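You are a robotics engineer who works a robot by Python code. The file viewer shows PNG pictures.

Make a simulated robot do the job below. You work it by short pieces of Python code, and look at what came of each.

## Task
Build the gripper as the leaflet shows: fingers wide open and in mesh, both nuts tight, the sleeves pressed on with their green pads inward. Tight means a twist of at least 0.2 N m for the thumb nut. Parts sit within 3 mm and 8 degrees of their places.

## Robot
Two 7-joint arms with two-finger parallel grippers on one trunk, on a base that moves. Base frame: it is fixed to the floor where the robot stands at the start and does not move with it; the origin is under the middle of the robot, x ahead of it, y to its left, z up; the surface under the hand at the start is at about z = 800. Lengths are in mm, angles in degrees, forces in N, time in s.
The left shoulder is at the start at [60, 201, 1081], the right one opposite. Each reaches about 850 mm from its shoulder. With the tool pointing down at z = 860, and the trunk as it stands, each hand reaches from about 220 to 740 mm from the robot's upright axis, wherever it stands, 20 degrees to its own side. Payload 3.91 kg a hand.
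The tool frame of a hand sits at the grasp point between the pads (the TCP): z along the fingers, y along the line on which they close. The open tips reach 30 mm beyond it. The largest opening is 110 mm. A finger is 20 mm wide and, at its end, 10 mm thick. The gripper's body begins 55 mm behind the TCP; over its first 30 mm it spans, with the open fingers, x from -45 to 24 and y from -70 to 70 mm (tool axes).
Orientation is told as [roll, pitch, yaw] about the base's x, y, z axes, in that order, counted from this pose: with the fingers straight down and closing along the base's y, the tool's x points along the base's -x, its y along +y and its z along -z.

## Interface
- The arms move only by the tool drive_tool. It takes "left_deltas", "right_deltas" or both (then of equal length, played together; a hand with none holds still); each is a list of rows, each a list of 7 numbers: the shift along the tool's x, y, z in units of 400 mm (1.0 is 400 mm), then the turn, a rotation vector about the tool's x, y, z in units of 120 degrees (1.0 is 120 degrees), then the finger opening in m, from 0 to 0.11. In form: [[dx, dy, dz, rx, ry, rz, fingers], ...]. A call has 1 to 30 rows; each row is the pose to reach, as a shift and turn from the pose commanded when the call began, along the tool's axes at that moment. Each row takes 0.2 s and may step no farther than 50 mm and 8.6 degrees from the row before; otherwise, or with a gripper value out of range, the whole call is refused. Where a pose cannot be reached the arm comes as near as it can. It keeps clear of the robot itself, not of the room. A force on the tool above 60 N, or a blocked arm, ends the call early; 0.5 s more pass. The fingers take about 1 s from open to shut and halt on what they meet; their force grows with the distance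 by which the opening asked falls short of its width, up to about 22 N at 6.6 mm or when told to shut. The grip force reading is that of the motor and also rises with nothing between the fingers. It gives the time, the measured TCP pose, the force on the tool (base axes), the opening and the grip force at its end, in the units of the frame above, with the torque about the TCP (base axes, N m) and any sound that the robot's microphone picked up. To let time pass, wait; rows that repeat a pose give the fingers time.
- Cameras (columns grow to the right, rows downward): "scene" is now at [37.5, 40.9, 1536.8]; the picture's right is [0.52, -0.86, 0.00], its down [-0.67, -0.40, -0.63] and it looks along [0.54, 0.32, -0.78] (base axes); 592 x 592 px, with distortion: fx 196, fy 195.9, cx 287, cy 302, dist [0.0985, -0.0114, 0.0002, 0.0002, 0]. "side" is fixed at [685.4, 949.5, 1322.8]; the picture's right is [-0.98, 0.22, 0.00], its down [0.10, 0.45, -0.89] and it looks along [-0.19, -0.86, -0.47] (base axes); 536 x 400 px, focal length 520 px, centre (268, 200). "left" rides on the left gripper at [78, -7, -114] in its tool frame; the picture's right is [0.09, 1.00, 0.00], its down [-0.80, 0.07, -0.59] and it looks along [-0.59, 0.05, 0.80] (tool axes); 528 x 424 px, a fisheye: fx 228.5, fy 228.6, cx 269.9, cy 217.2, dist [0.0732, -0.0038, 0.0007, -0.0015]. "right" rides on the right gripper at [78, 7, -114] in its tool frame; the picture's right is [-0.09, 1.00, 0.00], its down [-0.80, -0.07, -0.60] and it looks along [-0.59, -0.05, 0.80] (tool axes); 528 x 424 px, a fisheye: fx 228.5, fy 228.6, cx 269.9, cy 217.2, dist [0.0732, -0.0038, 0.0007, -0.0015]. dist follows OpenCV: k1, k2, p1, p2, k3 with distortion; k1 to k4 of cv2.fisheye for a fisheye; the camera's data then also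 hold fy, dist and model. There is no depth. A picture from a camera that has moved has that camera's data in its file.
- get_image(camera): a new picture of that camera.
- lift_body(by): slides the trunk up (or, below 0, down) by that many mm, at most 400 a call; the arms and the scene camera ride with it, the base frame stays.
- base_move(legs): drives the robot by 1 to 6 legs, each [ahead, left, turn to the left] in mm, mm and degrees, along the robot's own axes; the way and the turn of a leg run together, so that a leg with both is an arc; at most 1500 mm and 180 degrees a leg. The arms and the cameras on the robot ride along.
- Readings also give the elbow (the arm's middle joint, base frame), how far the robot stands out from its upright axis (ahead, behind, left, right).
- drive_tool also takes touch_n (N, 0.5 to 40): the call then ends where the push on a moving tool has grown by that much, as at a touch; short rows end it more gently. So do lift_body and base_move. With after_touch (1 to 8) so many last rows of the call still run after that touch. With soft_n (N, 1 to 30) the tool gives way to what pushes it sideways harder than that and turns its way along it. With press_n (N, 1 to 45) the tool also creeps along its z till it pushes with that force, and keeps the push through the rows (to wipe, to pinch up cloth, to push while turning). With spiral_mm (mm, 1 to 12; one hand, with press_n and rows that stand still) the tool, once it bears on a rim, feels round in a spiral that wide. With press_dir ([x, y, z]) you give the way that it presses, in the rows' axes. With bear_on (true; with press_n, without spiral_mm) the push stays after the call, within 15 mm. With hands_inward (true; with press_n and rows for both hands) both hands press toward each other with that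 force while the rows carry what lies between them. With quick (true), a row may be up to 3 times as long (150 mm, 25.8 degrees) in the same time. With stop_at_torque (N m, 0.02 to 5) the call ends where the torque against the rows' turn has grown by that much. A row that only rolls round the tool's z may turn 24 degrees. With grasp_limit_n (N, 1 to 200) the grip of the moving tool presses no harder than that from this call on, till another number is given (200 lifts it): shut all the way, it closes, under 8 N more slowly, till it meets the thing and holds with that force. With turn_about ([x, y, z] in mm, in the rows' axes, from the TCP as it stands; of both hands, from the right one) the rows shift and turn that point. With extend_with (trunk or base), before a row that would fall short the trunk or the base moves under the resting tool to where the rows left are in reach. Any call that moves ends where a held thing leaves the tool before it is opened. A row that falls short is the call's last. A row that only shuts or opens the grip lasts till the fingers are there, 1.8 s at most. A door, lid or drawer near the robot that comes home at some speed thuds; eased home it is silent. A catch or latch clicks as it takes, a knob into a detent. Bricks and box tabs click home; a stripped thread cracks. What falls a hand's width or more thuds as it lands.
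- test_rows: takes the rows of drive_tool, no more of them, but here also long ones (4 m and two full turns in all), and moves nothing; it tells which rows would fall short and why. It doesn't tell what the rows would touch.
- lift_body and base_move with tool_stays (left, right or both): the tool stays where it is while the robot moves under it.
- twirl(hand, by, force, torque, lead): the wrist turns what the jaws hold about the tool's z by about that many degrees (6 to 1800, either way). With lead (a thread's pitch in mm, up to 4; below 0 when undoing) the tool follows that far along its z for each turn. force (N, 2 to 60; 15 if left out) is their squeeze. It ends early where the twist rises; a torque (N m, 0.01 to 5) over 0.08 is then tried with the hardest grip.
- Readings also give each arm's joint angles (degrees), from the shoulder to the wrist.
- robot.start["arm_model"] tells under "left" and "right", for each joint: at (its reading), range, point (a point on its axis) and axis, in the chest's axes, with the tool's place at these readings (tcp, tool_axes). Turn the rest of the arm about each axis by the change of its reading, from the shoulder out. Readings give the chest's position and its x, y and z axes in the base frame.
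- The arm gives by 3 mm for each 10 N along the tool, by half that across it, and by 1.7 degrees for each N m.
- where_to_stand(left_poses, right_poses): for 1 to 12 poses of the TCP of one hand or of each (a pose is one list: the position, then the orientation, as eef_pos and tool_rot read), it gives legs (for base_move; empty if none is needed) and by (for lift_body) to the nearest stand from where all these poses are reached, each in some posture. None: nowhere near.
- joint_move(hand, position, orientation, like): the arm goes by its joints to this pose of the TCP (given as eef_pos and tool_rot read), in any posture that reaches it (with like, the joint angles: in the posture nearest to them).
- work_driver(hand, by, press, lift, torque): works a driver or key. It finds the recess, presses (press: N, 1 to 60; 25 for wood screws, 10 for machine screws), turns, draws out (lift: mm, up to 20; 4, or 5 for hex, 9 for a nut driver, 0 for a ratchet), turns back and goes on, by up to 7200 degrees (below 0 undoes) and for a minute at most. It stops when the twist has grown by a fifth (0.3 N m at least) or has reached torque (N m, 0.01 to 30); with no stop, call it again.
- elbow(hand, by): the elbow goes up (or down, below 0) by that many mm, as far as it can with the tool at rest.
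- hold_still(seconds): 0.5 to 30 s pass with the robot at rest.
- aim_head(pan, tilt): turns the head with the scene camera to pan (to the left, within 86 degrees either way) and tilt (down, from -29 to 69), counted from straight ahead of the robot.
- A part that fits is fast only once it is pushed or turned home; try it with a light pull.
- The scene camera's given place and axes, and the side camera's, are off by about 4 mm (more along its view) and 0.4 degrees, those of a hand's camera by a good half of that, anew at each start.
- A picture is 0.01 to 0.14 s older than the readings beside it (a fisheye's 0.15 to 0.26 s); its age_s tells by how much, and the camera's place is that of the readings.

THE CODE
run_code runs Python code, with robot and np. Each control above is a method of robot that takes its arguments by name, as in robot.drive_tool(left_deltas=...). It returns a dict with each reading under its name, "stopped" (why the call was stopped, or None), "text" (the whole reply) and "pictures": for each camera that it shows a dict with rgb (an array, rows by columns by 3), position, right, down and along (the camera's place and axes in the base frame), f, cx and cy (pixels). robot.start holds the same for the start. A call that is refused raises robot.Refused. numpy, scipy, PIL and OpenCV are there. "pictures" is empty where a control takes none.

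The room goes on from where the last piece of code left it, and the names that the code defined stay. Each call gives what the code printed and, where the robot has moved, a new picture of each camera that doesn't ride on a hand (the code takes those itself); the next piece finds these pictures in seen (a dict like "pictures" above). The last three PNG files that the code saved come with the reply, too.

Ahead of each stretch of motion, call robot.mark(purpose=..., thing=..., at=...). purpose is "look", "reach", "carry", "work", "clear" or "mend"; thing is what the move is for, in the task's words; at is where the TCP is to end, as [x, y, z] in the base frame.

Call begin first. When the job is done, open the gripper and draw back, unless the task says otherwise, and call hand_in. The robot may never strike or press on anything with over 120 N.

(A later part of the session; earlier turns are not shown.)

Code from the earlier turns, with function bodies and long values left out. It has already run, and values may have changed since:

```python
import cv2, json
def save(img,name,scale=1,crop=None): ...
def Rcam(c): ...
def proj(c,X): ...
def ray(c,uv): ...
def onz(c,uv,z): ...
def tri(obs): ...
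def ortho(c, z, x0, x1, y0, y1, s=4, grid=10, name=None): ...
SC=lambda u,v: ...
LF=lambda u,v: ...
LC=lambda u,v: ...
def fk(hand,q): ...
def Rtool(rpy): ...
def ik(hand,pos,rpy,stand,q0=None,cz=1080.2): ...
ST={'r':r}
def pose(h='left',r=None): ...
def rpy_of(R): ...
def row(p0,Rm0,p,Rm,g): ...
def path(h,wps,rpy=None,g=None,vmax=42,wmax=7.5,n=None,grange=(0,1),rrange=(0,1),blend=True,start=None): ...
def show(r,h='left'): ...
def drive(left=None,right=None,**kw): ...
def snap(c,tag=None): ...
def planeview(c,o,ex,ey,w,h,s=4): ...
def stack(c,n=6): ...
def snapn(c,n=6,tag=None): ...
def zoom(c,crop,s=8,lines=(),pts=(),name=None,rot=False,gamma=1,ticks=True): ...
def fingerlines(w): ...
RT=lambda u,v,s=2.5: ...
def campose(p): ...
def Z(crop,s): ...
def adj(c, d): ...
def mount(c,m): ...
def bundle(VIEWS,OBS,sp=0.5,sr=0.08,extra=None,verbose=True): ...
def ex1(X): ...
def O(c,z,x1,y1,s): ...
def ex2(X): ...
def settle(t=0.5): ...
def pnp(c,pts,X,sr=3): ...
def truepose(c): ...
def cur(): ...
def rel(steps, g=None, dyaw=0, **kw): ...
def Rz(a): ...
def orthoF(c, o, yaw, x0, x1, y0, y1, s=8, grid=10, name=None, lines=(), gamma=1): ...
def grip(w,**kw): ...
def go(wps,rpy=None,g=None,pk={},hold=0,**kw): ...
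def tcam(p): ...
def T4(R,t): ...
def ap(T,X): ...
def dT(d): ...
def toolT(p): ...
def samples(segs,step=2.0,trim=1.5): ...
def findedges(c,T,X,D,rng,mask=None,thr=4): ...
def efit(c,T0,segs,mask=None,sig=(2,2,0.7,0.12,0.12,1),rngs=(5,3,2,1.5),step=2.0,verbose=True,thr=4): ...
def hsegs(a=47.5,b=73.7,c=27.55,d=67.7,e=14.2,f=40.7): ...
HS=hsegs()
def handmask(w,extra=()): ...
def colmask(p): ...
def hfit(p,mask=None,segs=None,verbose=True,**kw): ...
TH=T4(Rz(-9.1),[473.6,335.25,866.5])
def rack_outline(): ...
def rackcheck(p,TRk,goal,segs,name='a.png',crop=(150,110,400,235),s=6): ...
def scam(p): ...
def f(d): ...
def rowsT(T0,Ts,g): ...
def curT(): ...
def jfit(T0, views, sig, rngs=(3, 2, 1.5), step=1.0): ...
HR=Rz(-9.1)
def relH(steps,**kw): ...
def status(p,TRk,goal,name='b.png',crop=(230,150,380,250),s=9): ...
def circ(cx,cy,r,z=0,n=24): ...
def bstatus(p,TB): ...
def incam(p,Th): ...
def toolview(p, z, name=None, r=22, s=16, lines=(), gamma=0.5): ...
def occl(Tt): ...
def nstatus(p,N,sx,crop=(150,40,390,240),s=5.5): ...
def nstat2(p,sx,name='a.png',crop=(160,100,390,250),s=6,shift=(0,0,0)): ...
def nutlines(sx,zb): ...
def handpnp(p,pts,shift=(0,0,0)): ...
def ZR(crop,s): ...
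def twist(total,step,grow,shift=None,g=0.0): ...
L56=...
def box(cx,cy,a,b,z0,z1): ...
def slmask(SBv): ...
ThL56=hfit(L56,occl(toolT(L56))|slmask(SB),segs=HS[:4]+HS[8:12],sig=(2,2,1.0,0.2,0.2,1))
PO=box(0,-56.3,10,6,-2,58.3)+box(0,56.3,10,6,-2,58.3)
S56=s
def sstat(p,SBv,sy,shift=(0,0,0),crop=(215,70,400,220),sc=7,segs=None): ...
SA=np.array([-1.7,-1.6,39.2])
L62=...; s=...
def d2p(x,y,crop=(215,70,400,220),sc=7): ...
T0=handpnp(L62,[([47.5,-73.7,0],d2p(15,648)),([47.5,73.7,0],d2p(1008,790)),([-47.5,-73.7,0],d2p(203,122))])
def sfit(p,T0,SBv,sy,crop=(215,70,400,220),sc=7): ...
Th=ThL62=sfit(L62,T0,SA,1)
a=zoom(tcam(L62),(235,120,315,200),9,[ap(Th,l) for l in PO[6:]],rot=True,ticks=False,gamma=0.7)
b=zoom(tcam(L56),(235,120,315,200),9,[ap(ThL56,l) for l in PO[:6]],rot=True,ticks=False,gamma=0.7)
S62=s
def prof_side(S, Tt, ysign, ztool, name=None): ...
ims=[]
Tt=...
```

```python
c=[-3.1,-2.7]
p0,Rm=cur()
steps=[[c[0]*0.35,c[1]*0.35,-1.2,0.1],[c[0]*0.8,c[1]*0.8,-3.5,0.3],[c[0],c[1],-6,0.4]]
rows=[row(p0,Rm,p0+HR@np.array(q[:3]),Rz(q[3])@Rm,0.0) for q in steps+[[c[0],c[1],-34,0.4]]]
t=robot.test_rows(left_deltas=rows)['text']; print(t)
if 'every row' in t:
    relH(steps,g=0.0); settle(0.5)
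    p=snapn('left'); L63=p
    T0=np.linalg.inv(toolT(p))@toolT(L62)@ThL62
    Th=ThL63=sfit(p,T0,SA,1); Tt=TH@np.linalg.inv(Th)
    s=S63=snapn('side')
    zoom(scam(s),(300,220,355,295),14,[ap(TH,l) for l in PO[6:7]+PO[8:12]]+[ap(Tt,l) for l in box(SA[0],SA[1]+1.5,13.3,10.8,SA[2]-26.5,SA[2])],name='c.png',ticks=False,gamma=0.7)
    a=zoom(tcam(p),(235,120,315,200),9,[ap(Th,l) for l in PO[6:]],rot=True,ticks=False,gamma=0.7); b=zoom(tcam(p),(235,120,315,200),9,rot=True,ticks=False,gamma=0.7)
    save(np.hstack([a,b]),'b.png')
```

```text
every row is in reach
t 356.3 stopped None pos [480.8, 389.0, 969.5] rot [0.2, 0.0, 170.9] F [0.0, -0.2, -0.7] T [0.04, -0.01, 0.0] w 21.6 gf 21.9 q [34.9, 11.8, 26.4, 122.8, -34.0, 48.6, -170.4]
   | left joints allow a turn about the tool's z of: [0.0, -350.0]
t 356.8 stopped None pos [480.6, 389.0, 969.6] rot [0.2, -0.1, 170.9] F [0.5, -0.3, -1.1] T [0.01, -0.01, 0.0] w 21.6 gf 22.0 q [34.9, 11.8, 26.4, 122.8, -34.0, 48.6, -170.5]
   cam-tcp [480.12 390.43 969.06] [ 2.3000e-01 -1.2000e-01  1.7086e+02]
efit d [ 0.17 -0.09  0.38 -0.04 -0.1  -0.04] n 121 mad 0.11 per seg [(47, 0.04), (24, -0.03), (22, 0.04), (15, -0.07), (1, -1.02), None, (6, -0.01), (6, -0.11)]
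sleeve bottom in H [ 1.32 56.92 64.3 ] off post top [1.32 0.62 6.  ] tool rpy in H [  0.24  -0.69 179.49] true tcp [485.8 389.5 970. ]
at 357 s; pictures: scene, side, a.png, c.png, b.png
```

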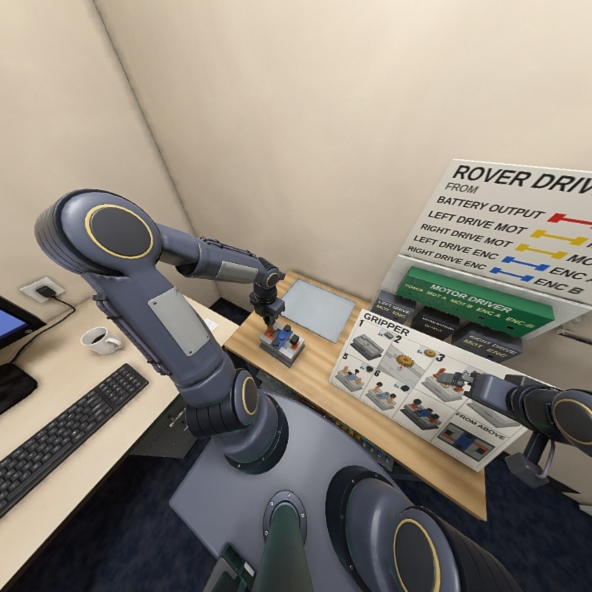

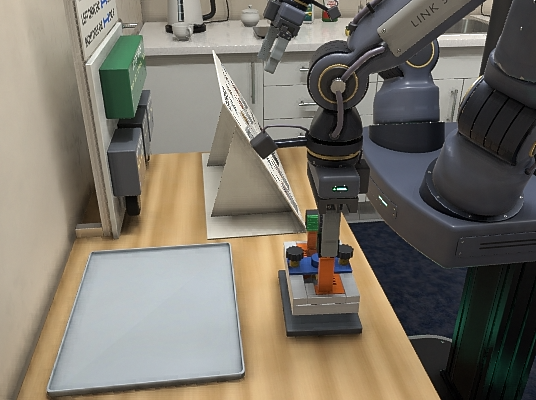

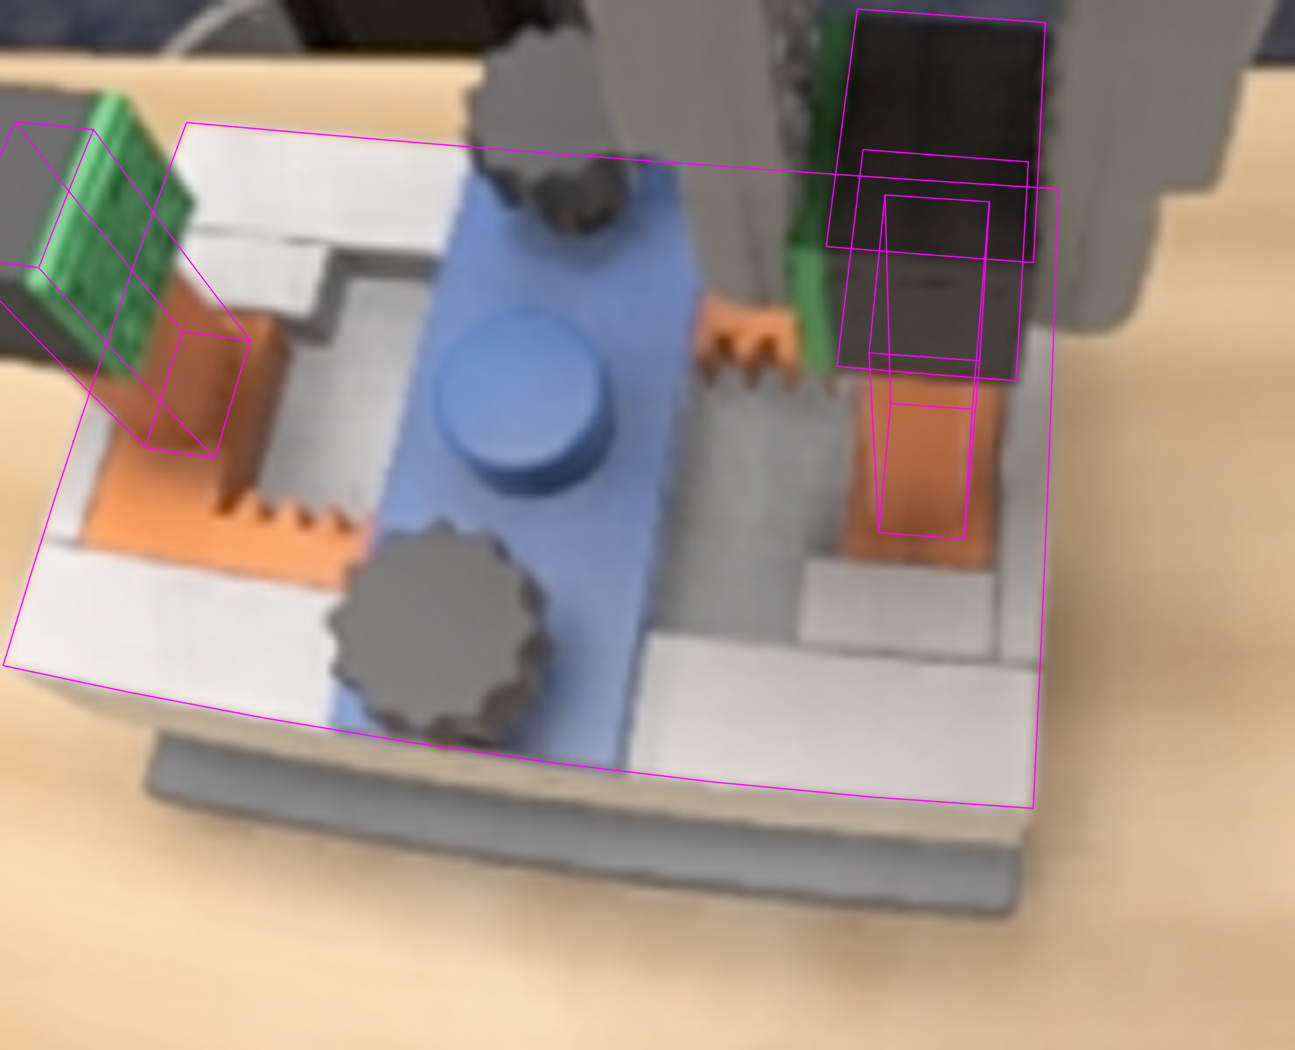

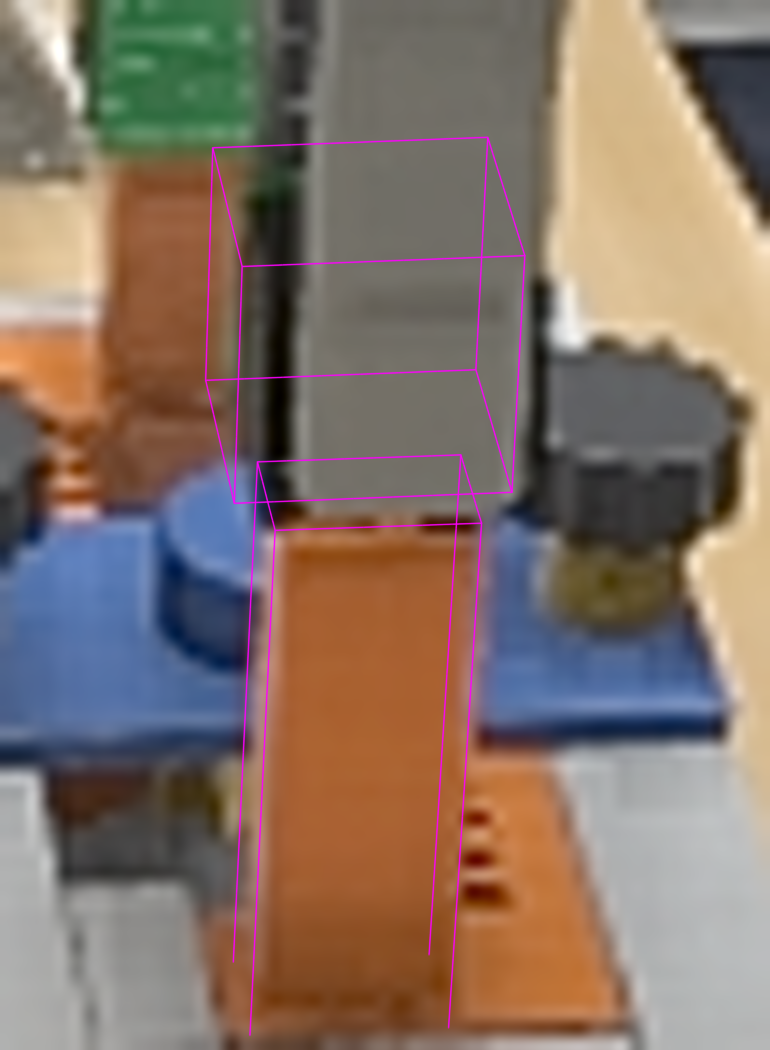

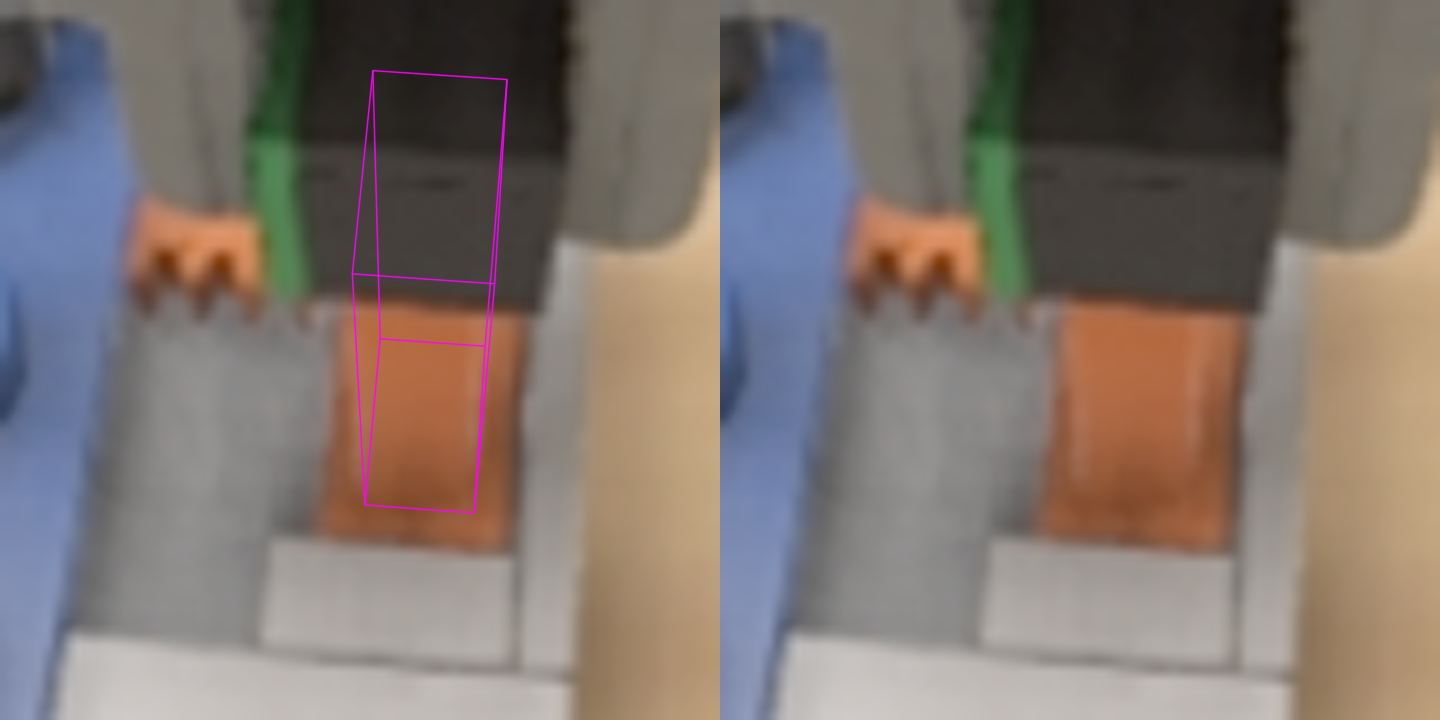

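```python
c=[0.15,-1.2]
relH([[c[0]*0.6,c[1]*0.7,-0.7],[c[0],c[1],-2]]+[[c[0],c[1],-z] for z in (3.5,5,6.5,8,10,12,14)],g=0.0,touch_n=5)
r=settle(0.5); print(r['left_mean force'])
p=snapn('left'); L64=p
T0=np.linalg.inv(toolT(p))@toolT(L63)@ThL63
Th=ThL64=sfit(p,T0,SA,1); Tt=TH@np.linalg.inv(Th)
s=S64=snapn('side')
zoom(scam(s),(300,220,355,295),14,[ap(TH,l) for l in PO[6:7]+PO[8:12]]+[ap(Tt,l) for l in box(SA[0],SA[1]+1.5,13.3,10.8,SA[2]-26.5,SA[2])],name='c.png',ticks=False,gamma=0.7)
```

```text
t 359.3 stopped None pos [481.7, 388.6, 955.6] rot [0.3, -0.1, 170.9] F [-0.3, -0.5, -0.8] T [0.0, -0.01, 0.01] w 21.6 gf 22.7 q [34.5, 14.0, 25.5, 123.5, -36.4, 46.4, -168.3]
   | left joints allow a turn about the tool's z of: [10.0, -360.0]
t 359.8 stopped None pos [481.7, 388.6, 955.7] rot [0.2, -0.1, 170.9] F [-0.3, 0.2, -0.8] T [0.02, 0.01, -0.04] w 21.6 gf 21.7 q [34.5, 14.0, 25.5, 123.5, -36.4, 46.5, -168.3]
   cam-tcp [480.97 389.17 955.72] [ 2.600e-01 -1.600e-01  1.709e+02]
[0.02, 0.29, -0.14]
efit d [ 0.33 -0.31  0.26 -0.11  0.04  0.02] n 120 mad 0.1 per seg [(46, 0.03), (23, 0.03), (22, -0.04), (16, -0.05), (1, -0.32), None, (6, 0.11), (6, -0.28)]
sleeve bottom in H [ 1.84 55.97 50.81] off post top [ 1.84 -0.33 -7.49] tool rpy in H [ 1.6000e-01 -7.0000e-01  1.7952e+02] true tcp [486.2 388.4 956.5]
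at 360 s; pictures: scene, side, a.png, c.png
```

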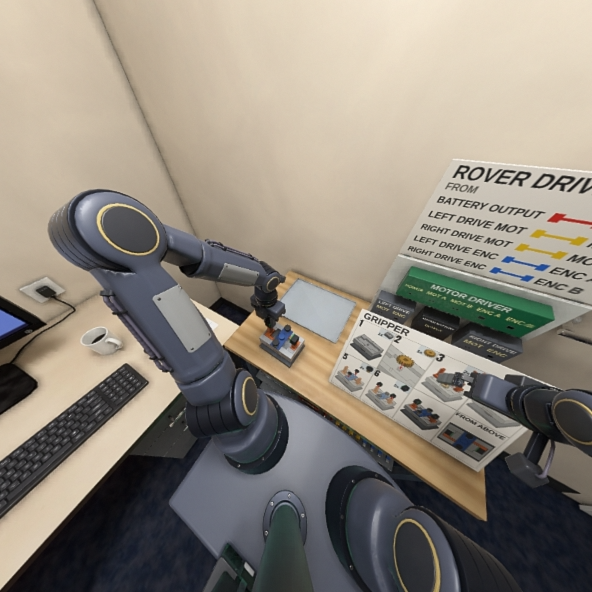

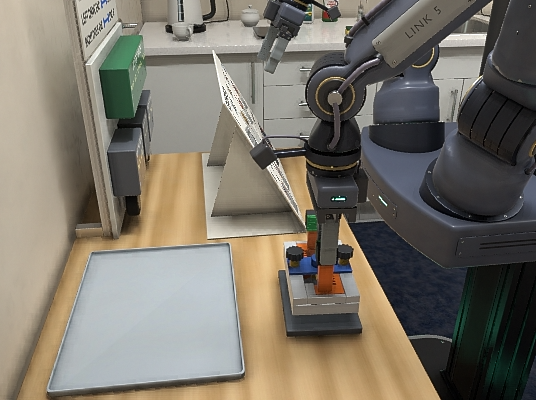

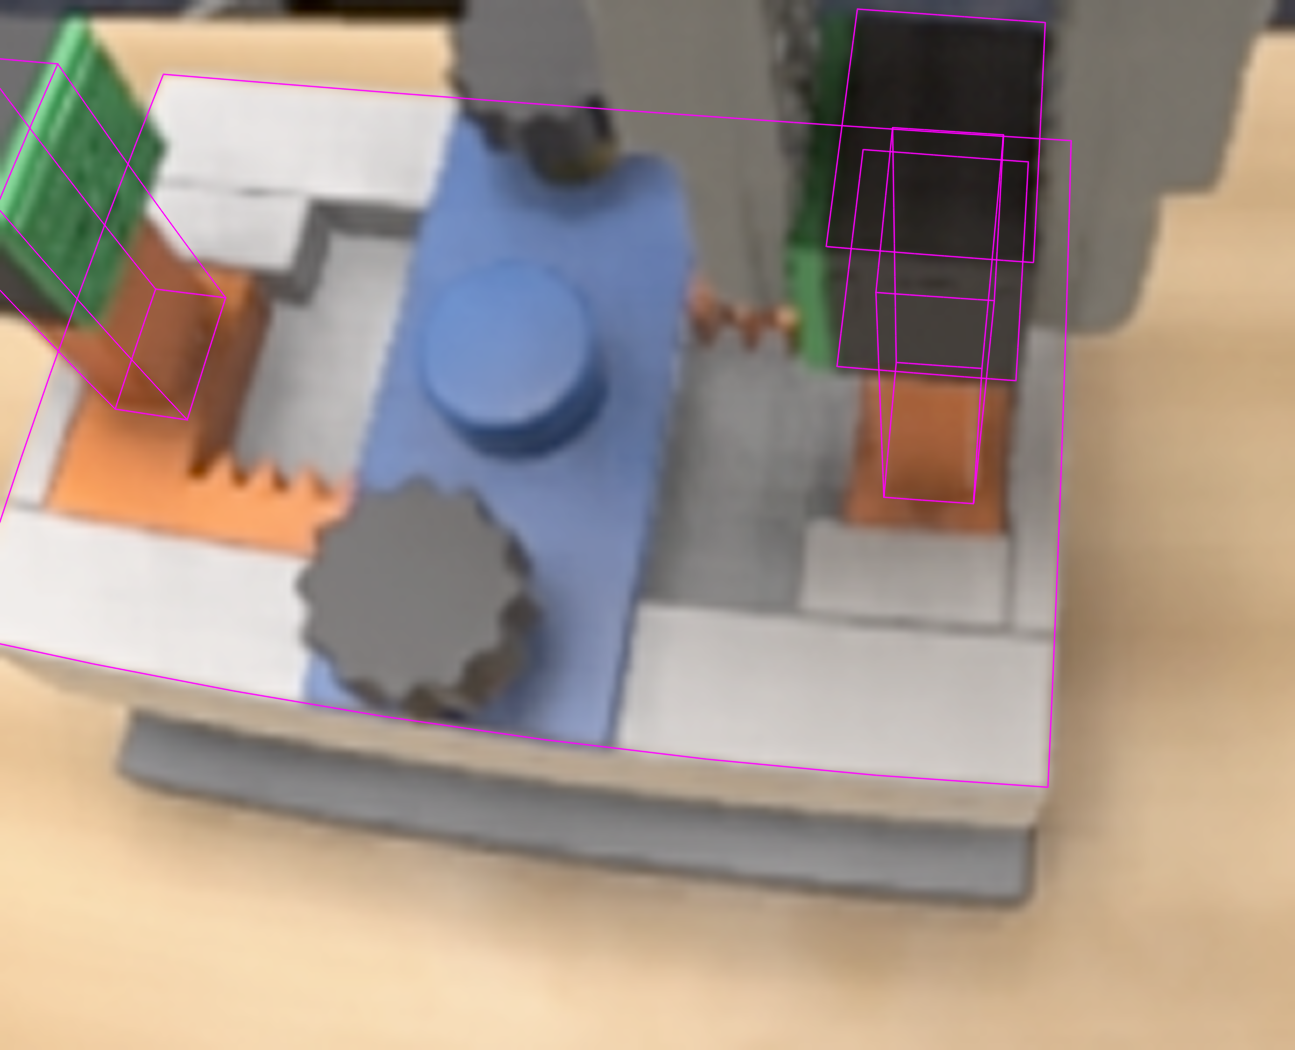

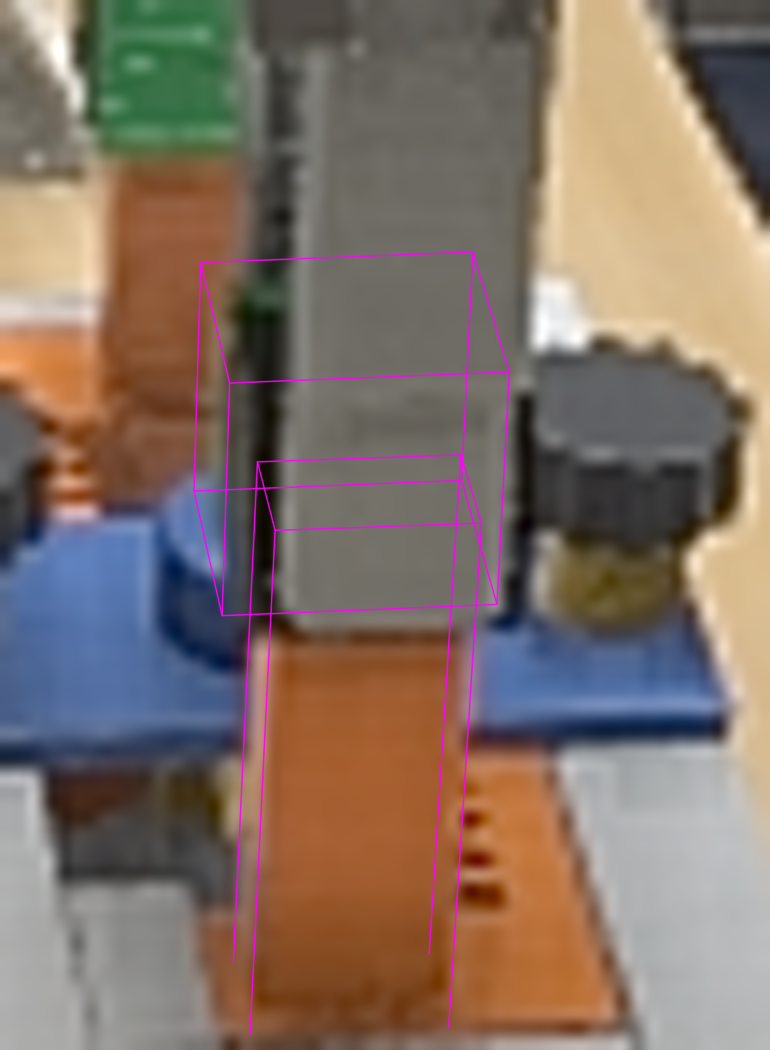

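```python
robot.mark(purpose='work',thing='second sleeve',at=[481.5,388.6,943])
r=relH([[0,0,-z] for z in (3,6,8,10,12,13.5,15,16.5,18,19.5,21,22.5,24)],g=0.0,touch_n=15)
r=settle(0.5); print(r['left_mean force'])
p=snapn('left'); L65=p
T0=np.linalg.inv(toolT(p))@toolT(L64)@ThL64
Th=ThL65=sfit(p,T0,SA,1)
```

```text
t 362.2 stopped stopped in row 10 (left hand): the force on the tool changed by as much as was asked; the commanded pose now lies on the row's line, as far along as the tool got pos [482.8, 388.2, 944.1] rot [0.2, -0.2, 170.9] F [-2.2, 0.4, 2.1] T [0.06, 0.06, 0.01] w 21.6 gf 21.9 q [34.0, 15.9, 24.5, 124.0, -38.6, 44.8, -166.3]
   | left joints allow a turn about the tool's z of: [10.0, -360.0]
   | heard: snap
   | stopped in row 10 (left hand): the force on the tool changed by as much as was asked; the commanded pose now lies on the row's line, as far along as the tool got
t 362.8 stopped None pos [482.8, 388.2, 944.1] rot [0.2, -0.2, 170.9] F [-1.4, 1.1, 2.6] T [0.05, 0.03, 0.01] w 21.6 gf 21.9 q [34.0, 15.9, 24.5, 124.0, -38.7, 44.8, -166.3]
   cam-tcp [482.   388.72 943.84] [  0.22  -0.23 170.97]
[-1.89, 0.33, 2.89]
efit d [ 0.92  0.56  0.13  0.02 -0.03  0.03] n 124 mad 0.11 per seg [(48, 0.02), (25, -0.0), (21, 0.03), (16, -0.04), (1, -0.59), (1, -0.4), (6, 0.03), (6, 0.01)]
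sleeve bottom in H [ 1.9  55.18 38.77] off post top [  1.9   -1.12 -19.53] tool rpy in H [ 1.4000e-01 -8.0000e-01  1.7955e+02] true tcp [486.2 387.6 944.4]
at 363 s; pictures: scene, side, a.png
```

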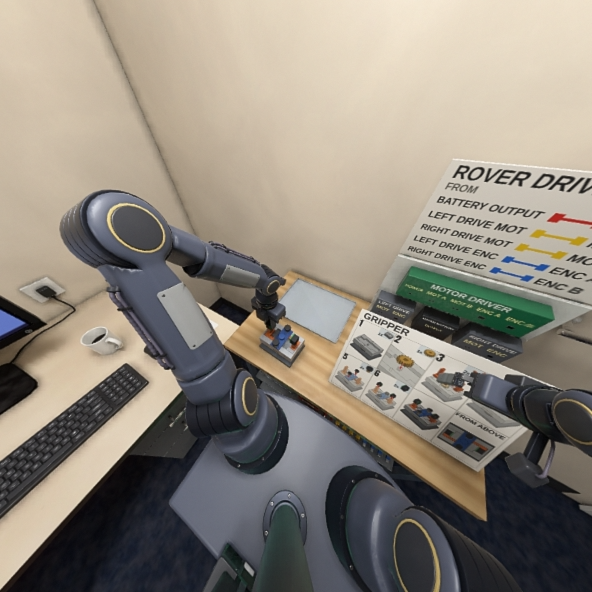

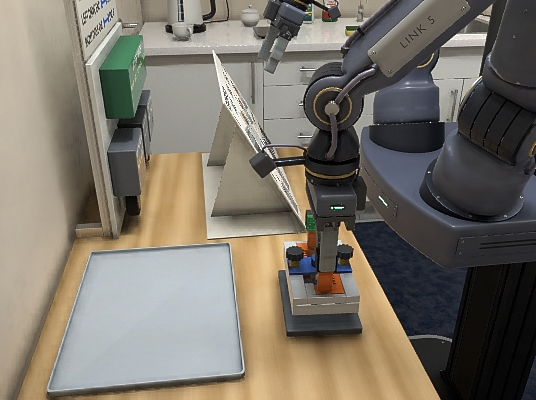

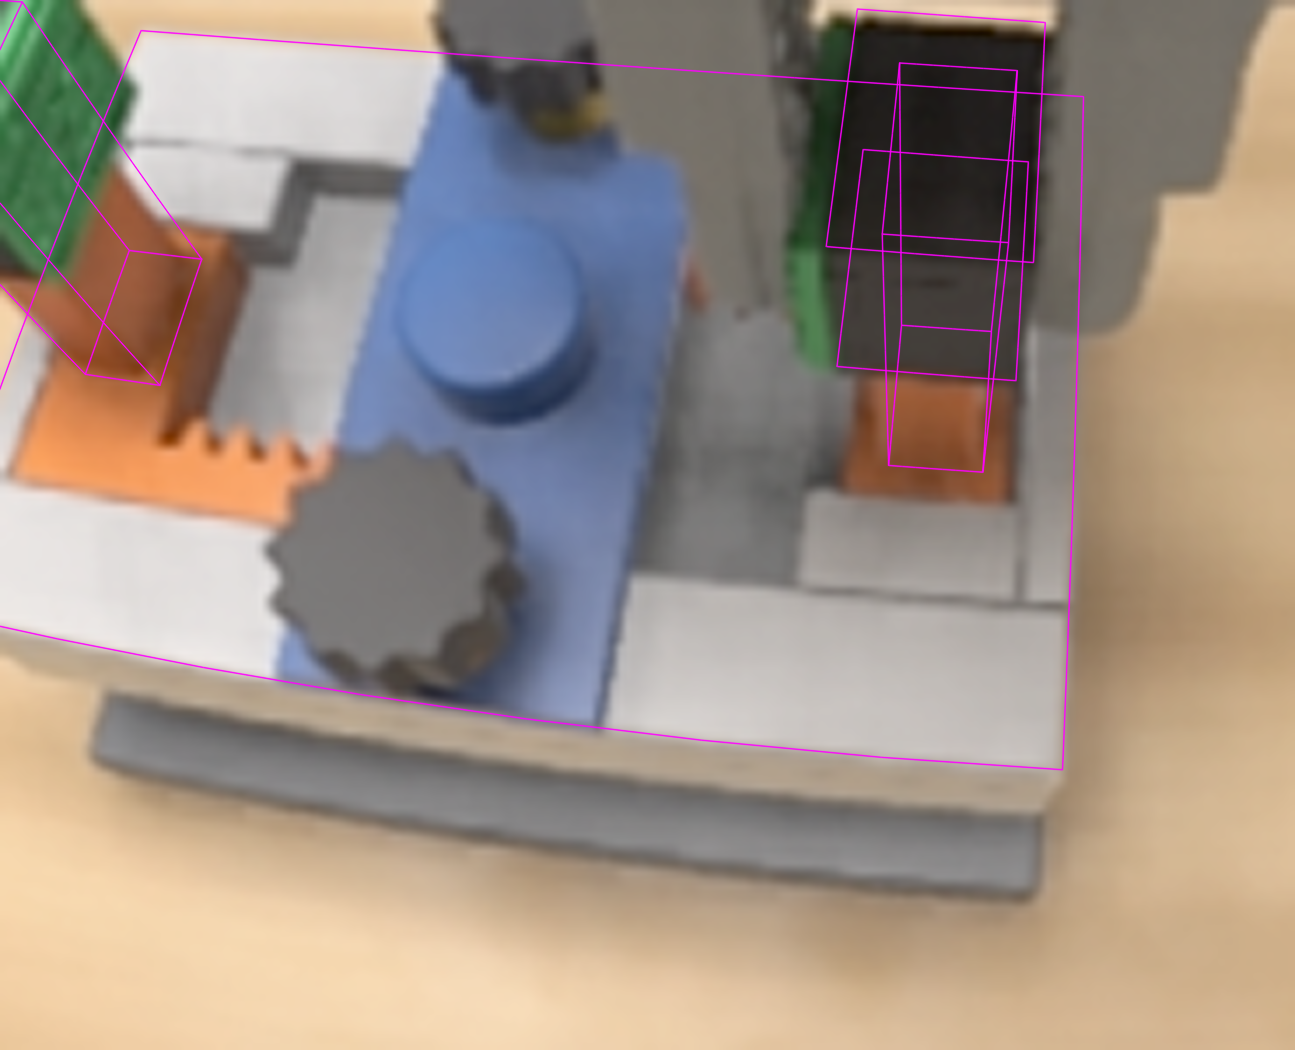

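```python
r=relH([[-0.3,0.6,1.2],[-0.3,1.1,2.4]],g=0.0,touch_n=5)
r=settle(0.5); print(r['left_mean force'])
p=snapn('left'); L66=p
T0=np.linalg.inv(toolT(p))@toolT(L65)@ThL65
Th=ThL66=sfit(p,T0,SA,1)
a=zoom(tcam(L65),(235,120,315,200),8,rot=True,ticks=False,gamma=0.6); b=zoom(tcam(L66),(235,120,315,200),8,rot=True,ticks=False,gamma=0.6)
save(np.hstack([a,b]),'b.png')
```

```text
t 363.5 stopped None pos [482.0, 388.9, 944.6] rot [0.1, -0.1, 171.0] F [-0.5, -0.6, -3.0] T [0.11, -0.01, 0.01] w 21.6 gf 21.5 q [34.2, 15.7, 24.5, 124.0, -38.6, 44.7, -166.6]
   | left joints allow a turn about the tool's z of: [10.0, -360.0]
t 364.0 stopped None pos [482.0, 388.9, 944.6] rot [0.1, -0.1, 171.0] F [-1.1, -0.4, -4.3] T [0.06, -0.03, 0.01] w 21.6 gf 22.1 q [34.2, 15.7, 24.5, 124.0, -38.6, 44.7, -166.6]
   cam-tcp [481.49 389.77 944.04] [ 1.7000e-01 -1.1000e-01  1.7097e+02]
[-1.22, -1.17, -3.63]
efit d [-0.48 -0.29 -0.35 -0.09 -0.01 -0.02] n 121 mad 0.12 per seg [(46, 0.01), (25, 0.04), (21, 0.02), (16, -0.06), (1, -1.09), None, (6, -0.03), (6, -0.29)]
sleeve bottom in H [ 1.8  56.41 39.41] off post top [  1.8    0.11 -18.89] tool rpy in H [ -0.    -0.7  179.57] true tcp [486.2 388.7 945.1]
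at 364 s; pictures: scene, side, a.png, b.png
```

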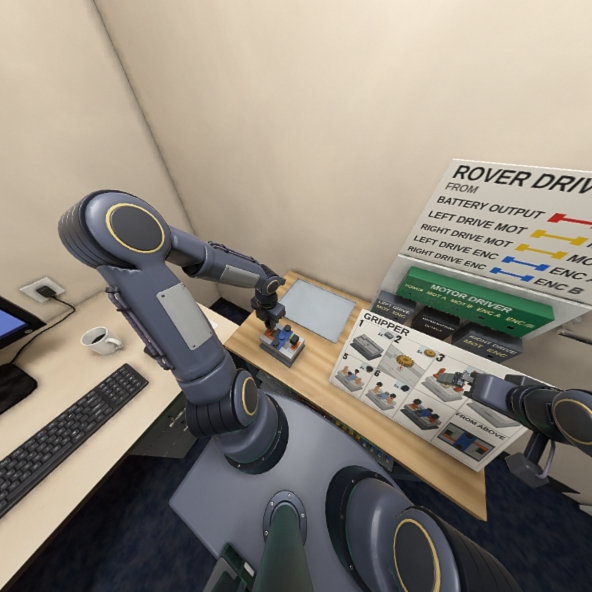

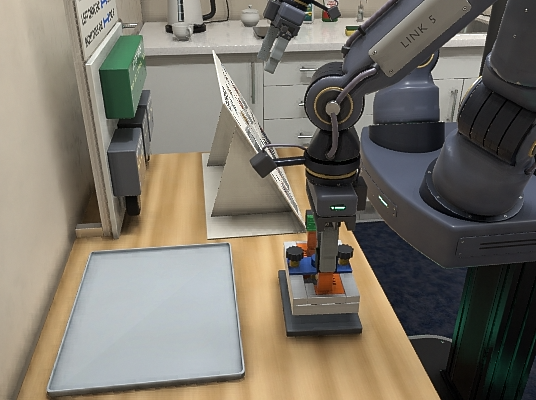

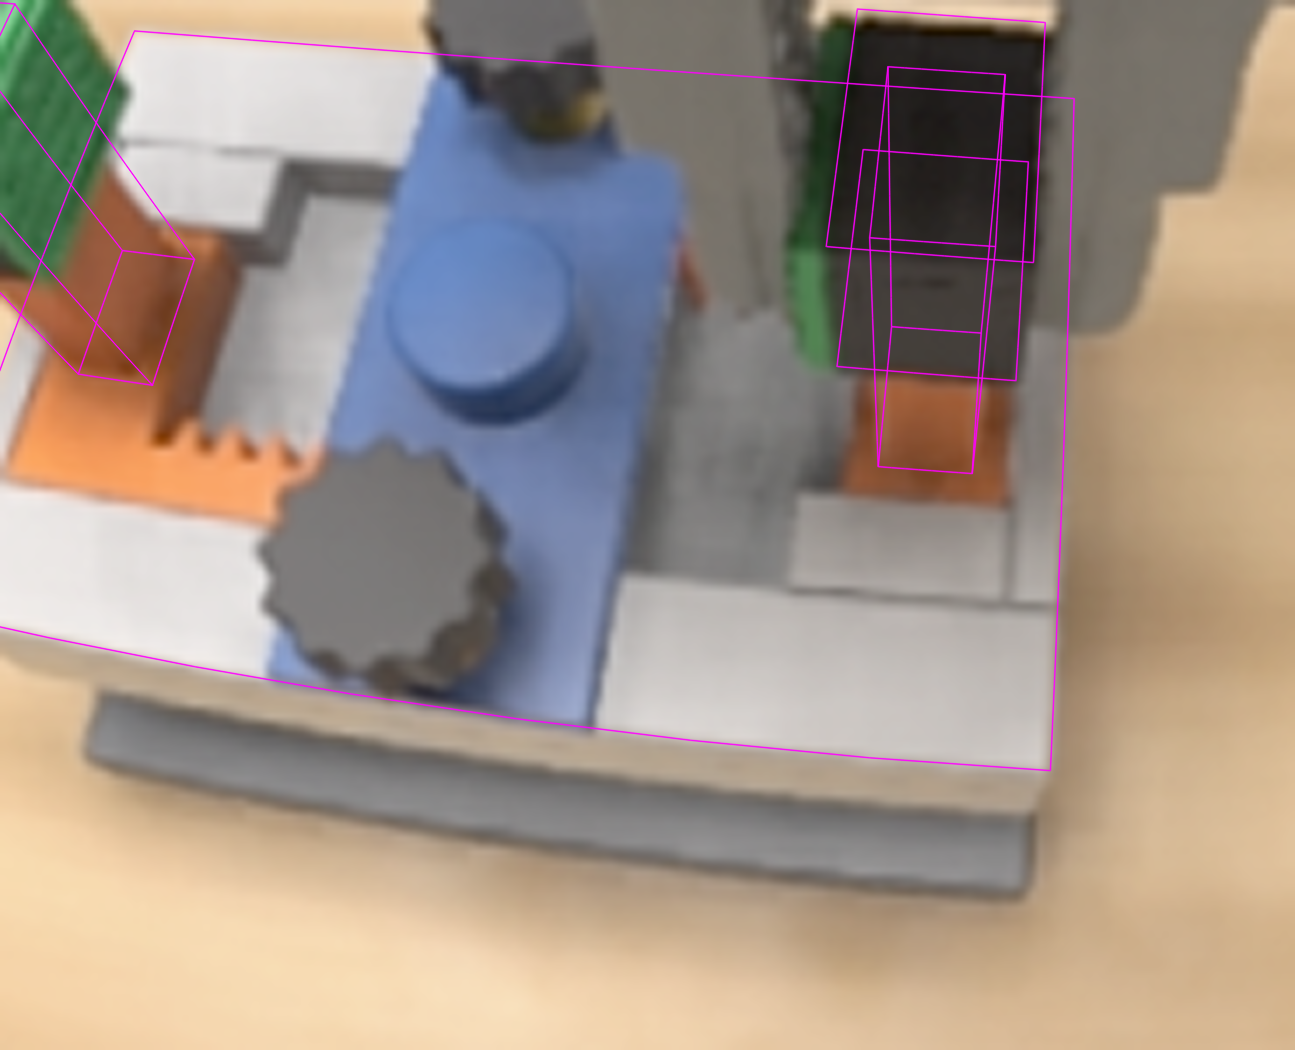

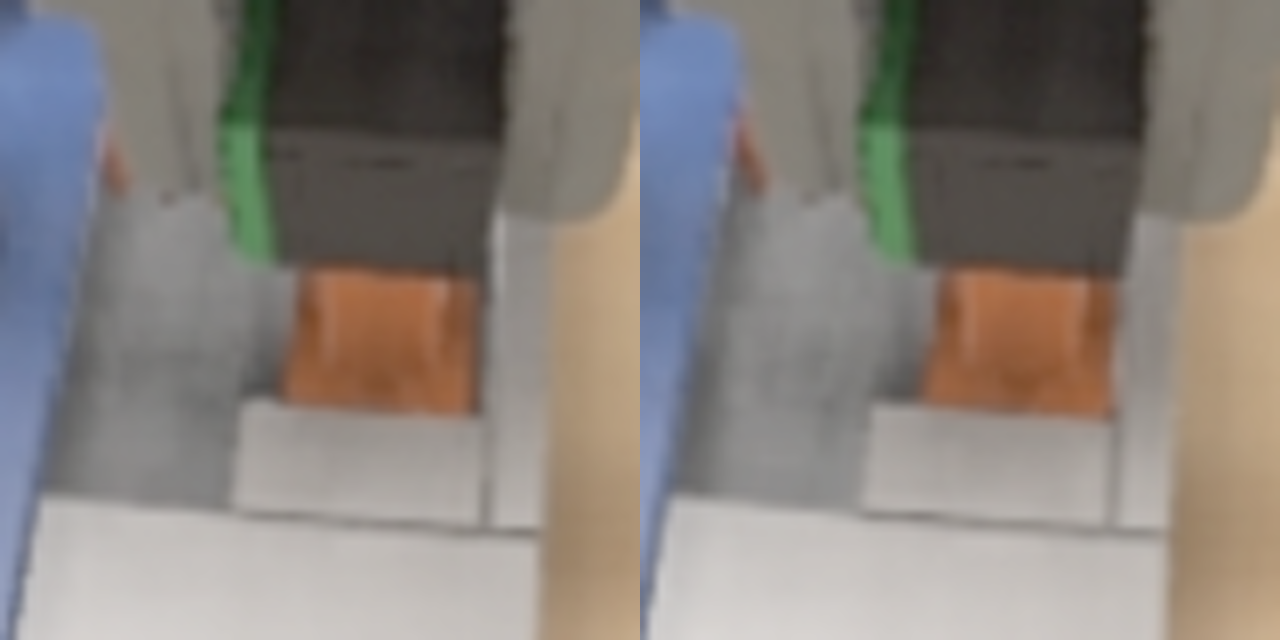

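```python
robot.mark(purpose='clear',thing='gripper',at=[540,365,1050])
drive([[0,0,0,0,0,0,0.04]])
p0,Rm=cur()
rows=path('left',[[p0[0],p0[1],1005],[540,365,1050]],[0,0,170.9],0.11,start=(p0,Rm),vmax=36,grange=(0.3,1))
t=robot.test_rows(left_deltas=rows)['text']; print(t)
if 'every row' in t:
    drive(rows); settle(1.0)
    p=snapn('left'); L67=p
    save(p['rgb'],'b.png',2)
    s=S67=snapn('side')
    SL=box(0,-54.8,13.3,10.8,36,62.5)+box(0,54.8,13.3,10.8,36,62.5)
    zoom(scam(s),(270,195,380,330),9,[ap(TH,l) for l in SL[:2]+SL[6:8]],name='c.png',ticks=False,gamma=0.7)
```

```text
t 365.2 stopped None pos [482.1, 388.5, 945.1] rot [0.1, -0.1, 170.9] F [-0.3, -0.4, 0.2] T [0.0, -0.02, -0.01] w 40.4 gf 0.0 q [34.1, 15.7, 24.6, 124.0, -38.6, 44.8, -166.5]
   | left joints allow a turn about the tool's z of: [10.0, -360.0]
every row is in reach
t 366.7 stopped None pos [539.1, 366.8, 1050.5] rot [0.0, 0.0, 170.9] F [-0.5, 0.4, 0.1] T [0.02, -0.01, -0.01] w 109.8 gf 0.0 q [30.9, 13.2, 34.3, 106.1, -30.0, 67.1, -169.0]
   | left joints allow a turn about the tool's z of: [0.0, -350.0]
t 367.7 stopped None pos [539.4, 366.7, 1050.6] rot [0.0, 0.0, 170.9] F [0.0, -0.2, 0.4] T [0.0, 0.0, 0.04] w 109.8 gf 0.0 q [30.9, 13.1, 34.3, 106.1, -30.0, 67.0, -169.0]
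   cam-tcp [ 538.17  367.16 1051.04] [ 7.0000e-02 -3.0000e-02  1.7091e+02]
at 368 s; pictures: scene, side, b.png, c.png
```

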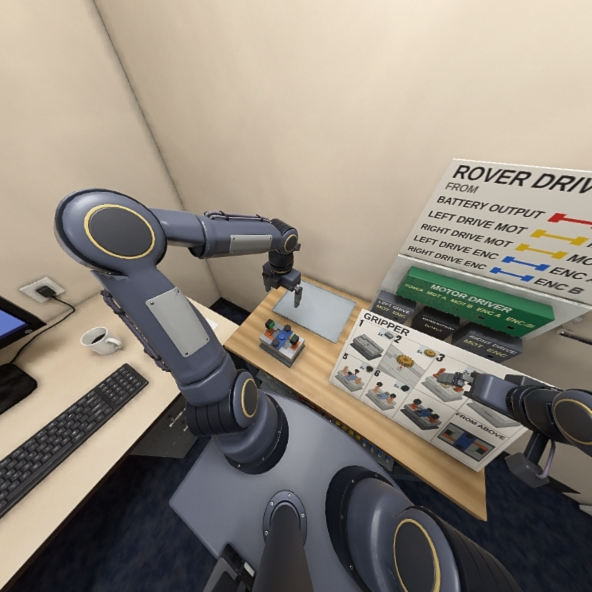

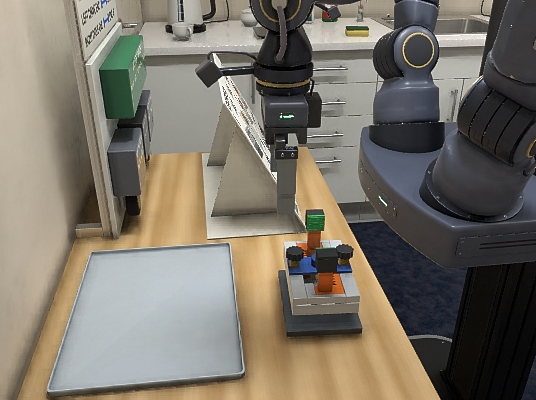

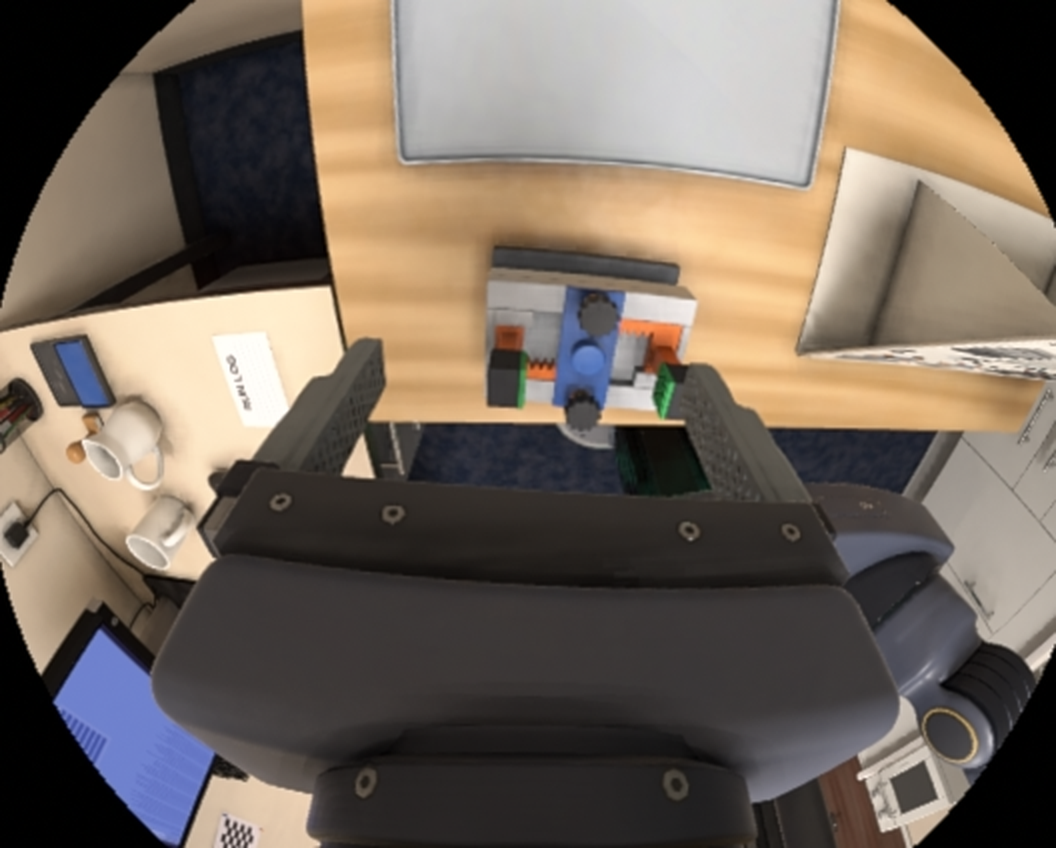

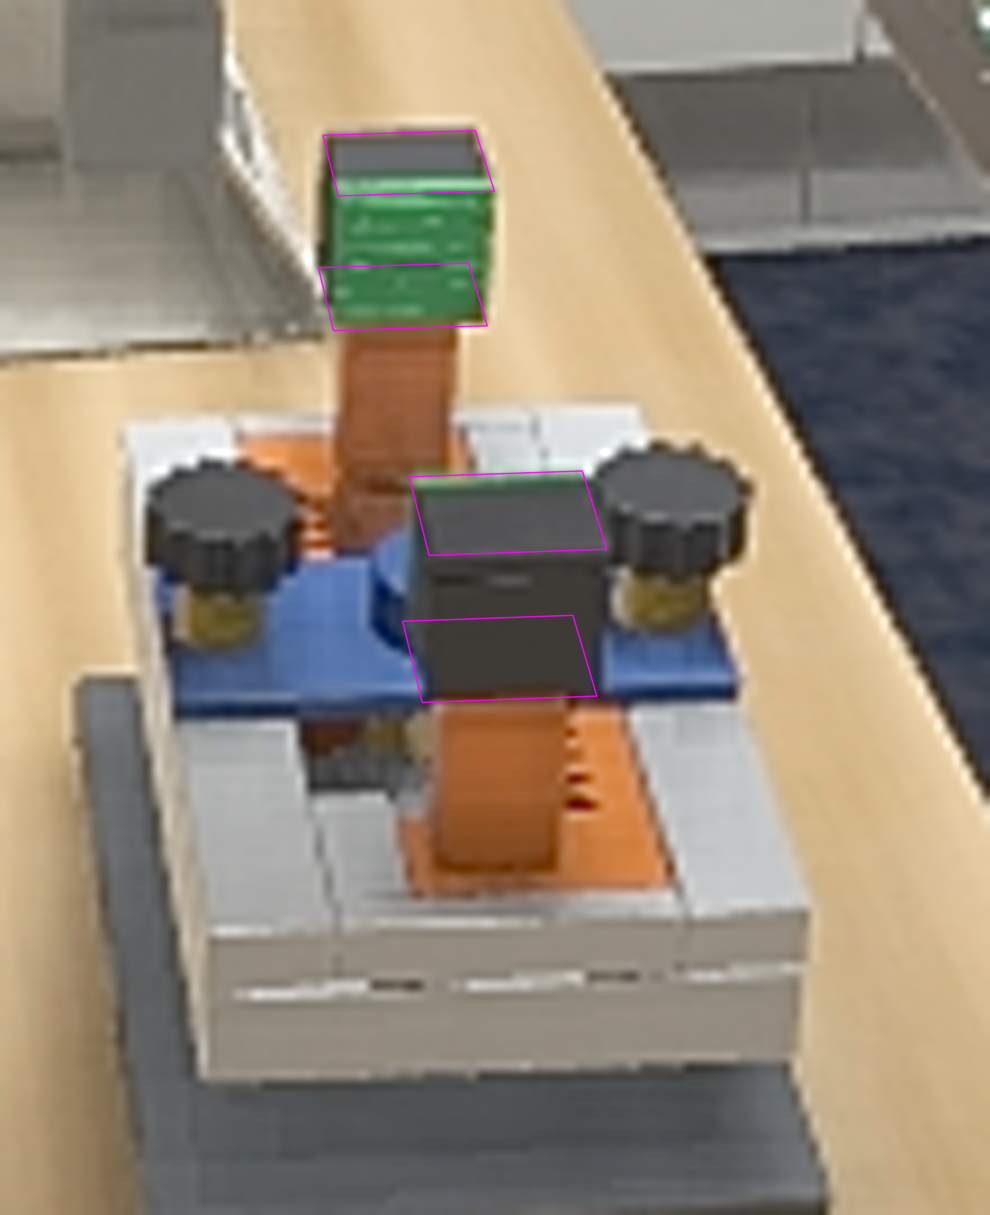

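```python
zoom(tcam(L67),(232,115,362,225),10,name='a.png',ticks=False,gamma=0.8)
a=robot.start['pictures']['side']['rgb']; b=S67['rgb']
save(np.hstack([a,b]),'b.png',1.5)
print(ST['r']['text'])
```

```text
t: 367.7
left_eef_pos: [539.4, 366.7, 1050.6]
left_tool_rot: [0.0, 0.0, 170.9]
left_wrist_force: [0.0, -0.2, 0.4]
left_mean force: [-0.13, -0.11, -0.01]
left_torque: [0.0, 0.0, 0.04]
left_gripper_width: 109.8
left_finger_force: 0.0
left_joint angles: [30.9, 13.1, 34.3, 106.1, -30.0, 67.0, -169.0]
left_elbow: [268.1, 464.8, 1384.1]
right_eef_pos: [439.1, -141.9, 1088.5]
right_tool_rot: [0.3, -25.1, -4.9]
right_wrist_force: [-0.8, 0.3, -0.1]
right_mean force: [0.03, -0.11, -0.12]
right_torque: [0.0, 0.0, -0.02]
right_gripper_width: 109.9
right_finger_force: 0.0
right_joint angles: [-4.3, -14.4, 3.4, 129.9, -30.0, 44.5, 21.5]
right_elbow: [64.9, -193.0, 1387.2]
trunk travel left (down, up): [-527.0, 63.0]
robot x, y, heading: [113.8, 119.5, -4.6]
stands out: [507.0, 287.0, 423.0, 386.0]
chest position: [115.8, 123.8, 1083.3]
chest axes: [[0.9969, -0.0784, -0.001], [0.0784, 0.9969, -0.0001], [0.001, 0.0001, 1.0]]
head pan, tilt: [31.1, 51.2]
at 368 s; pictures: a.png, b.png
```

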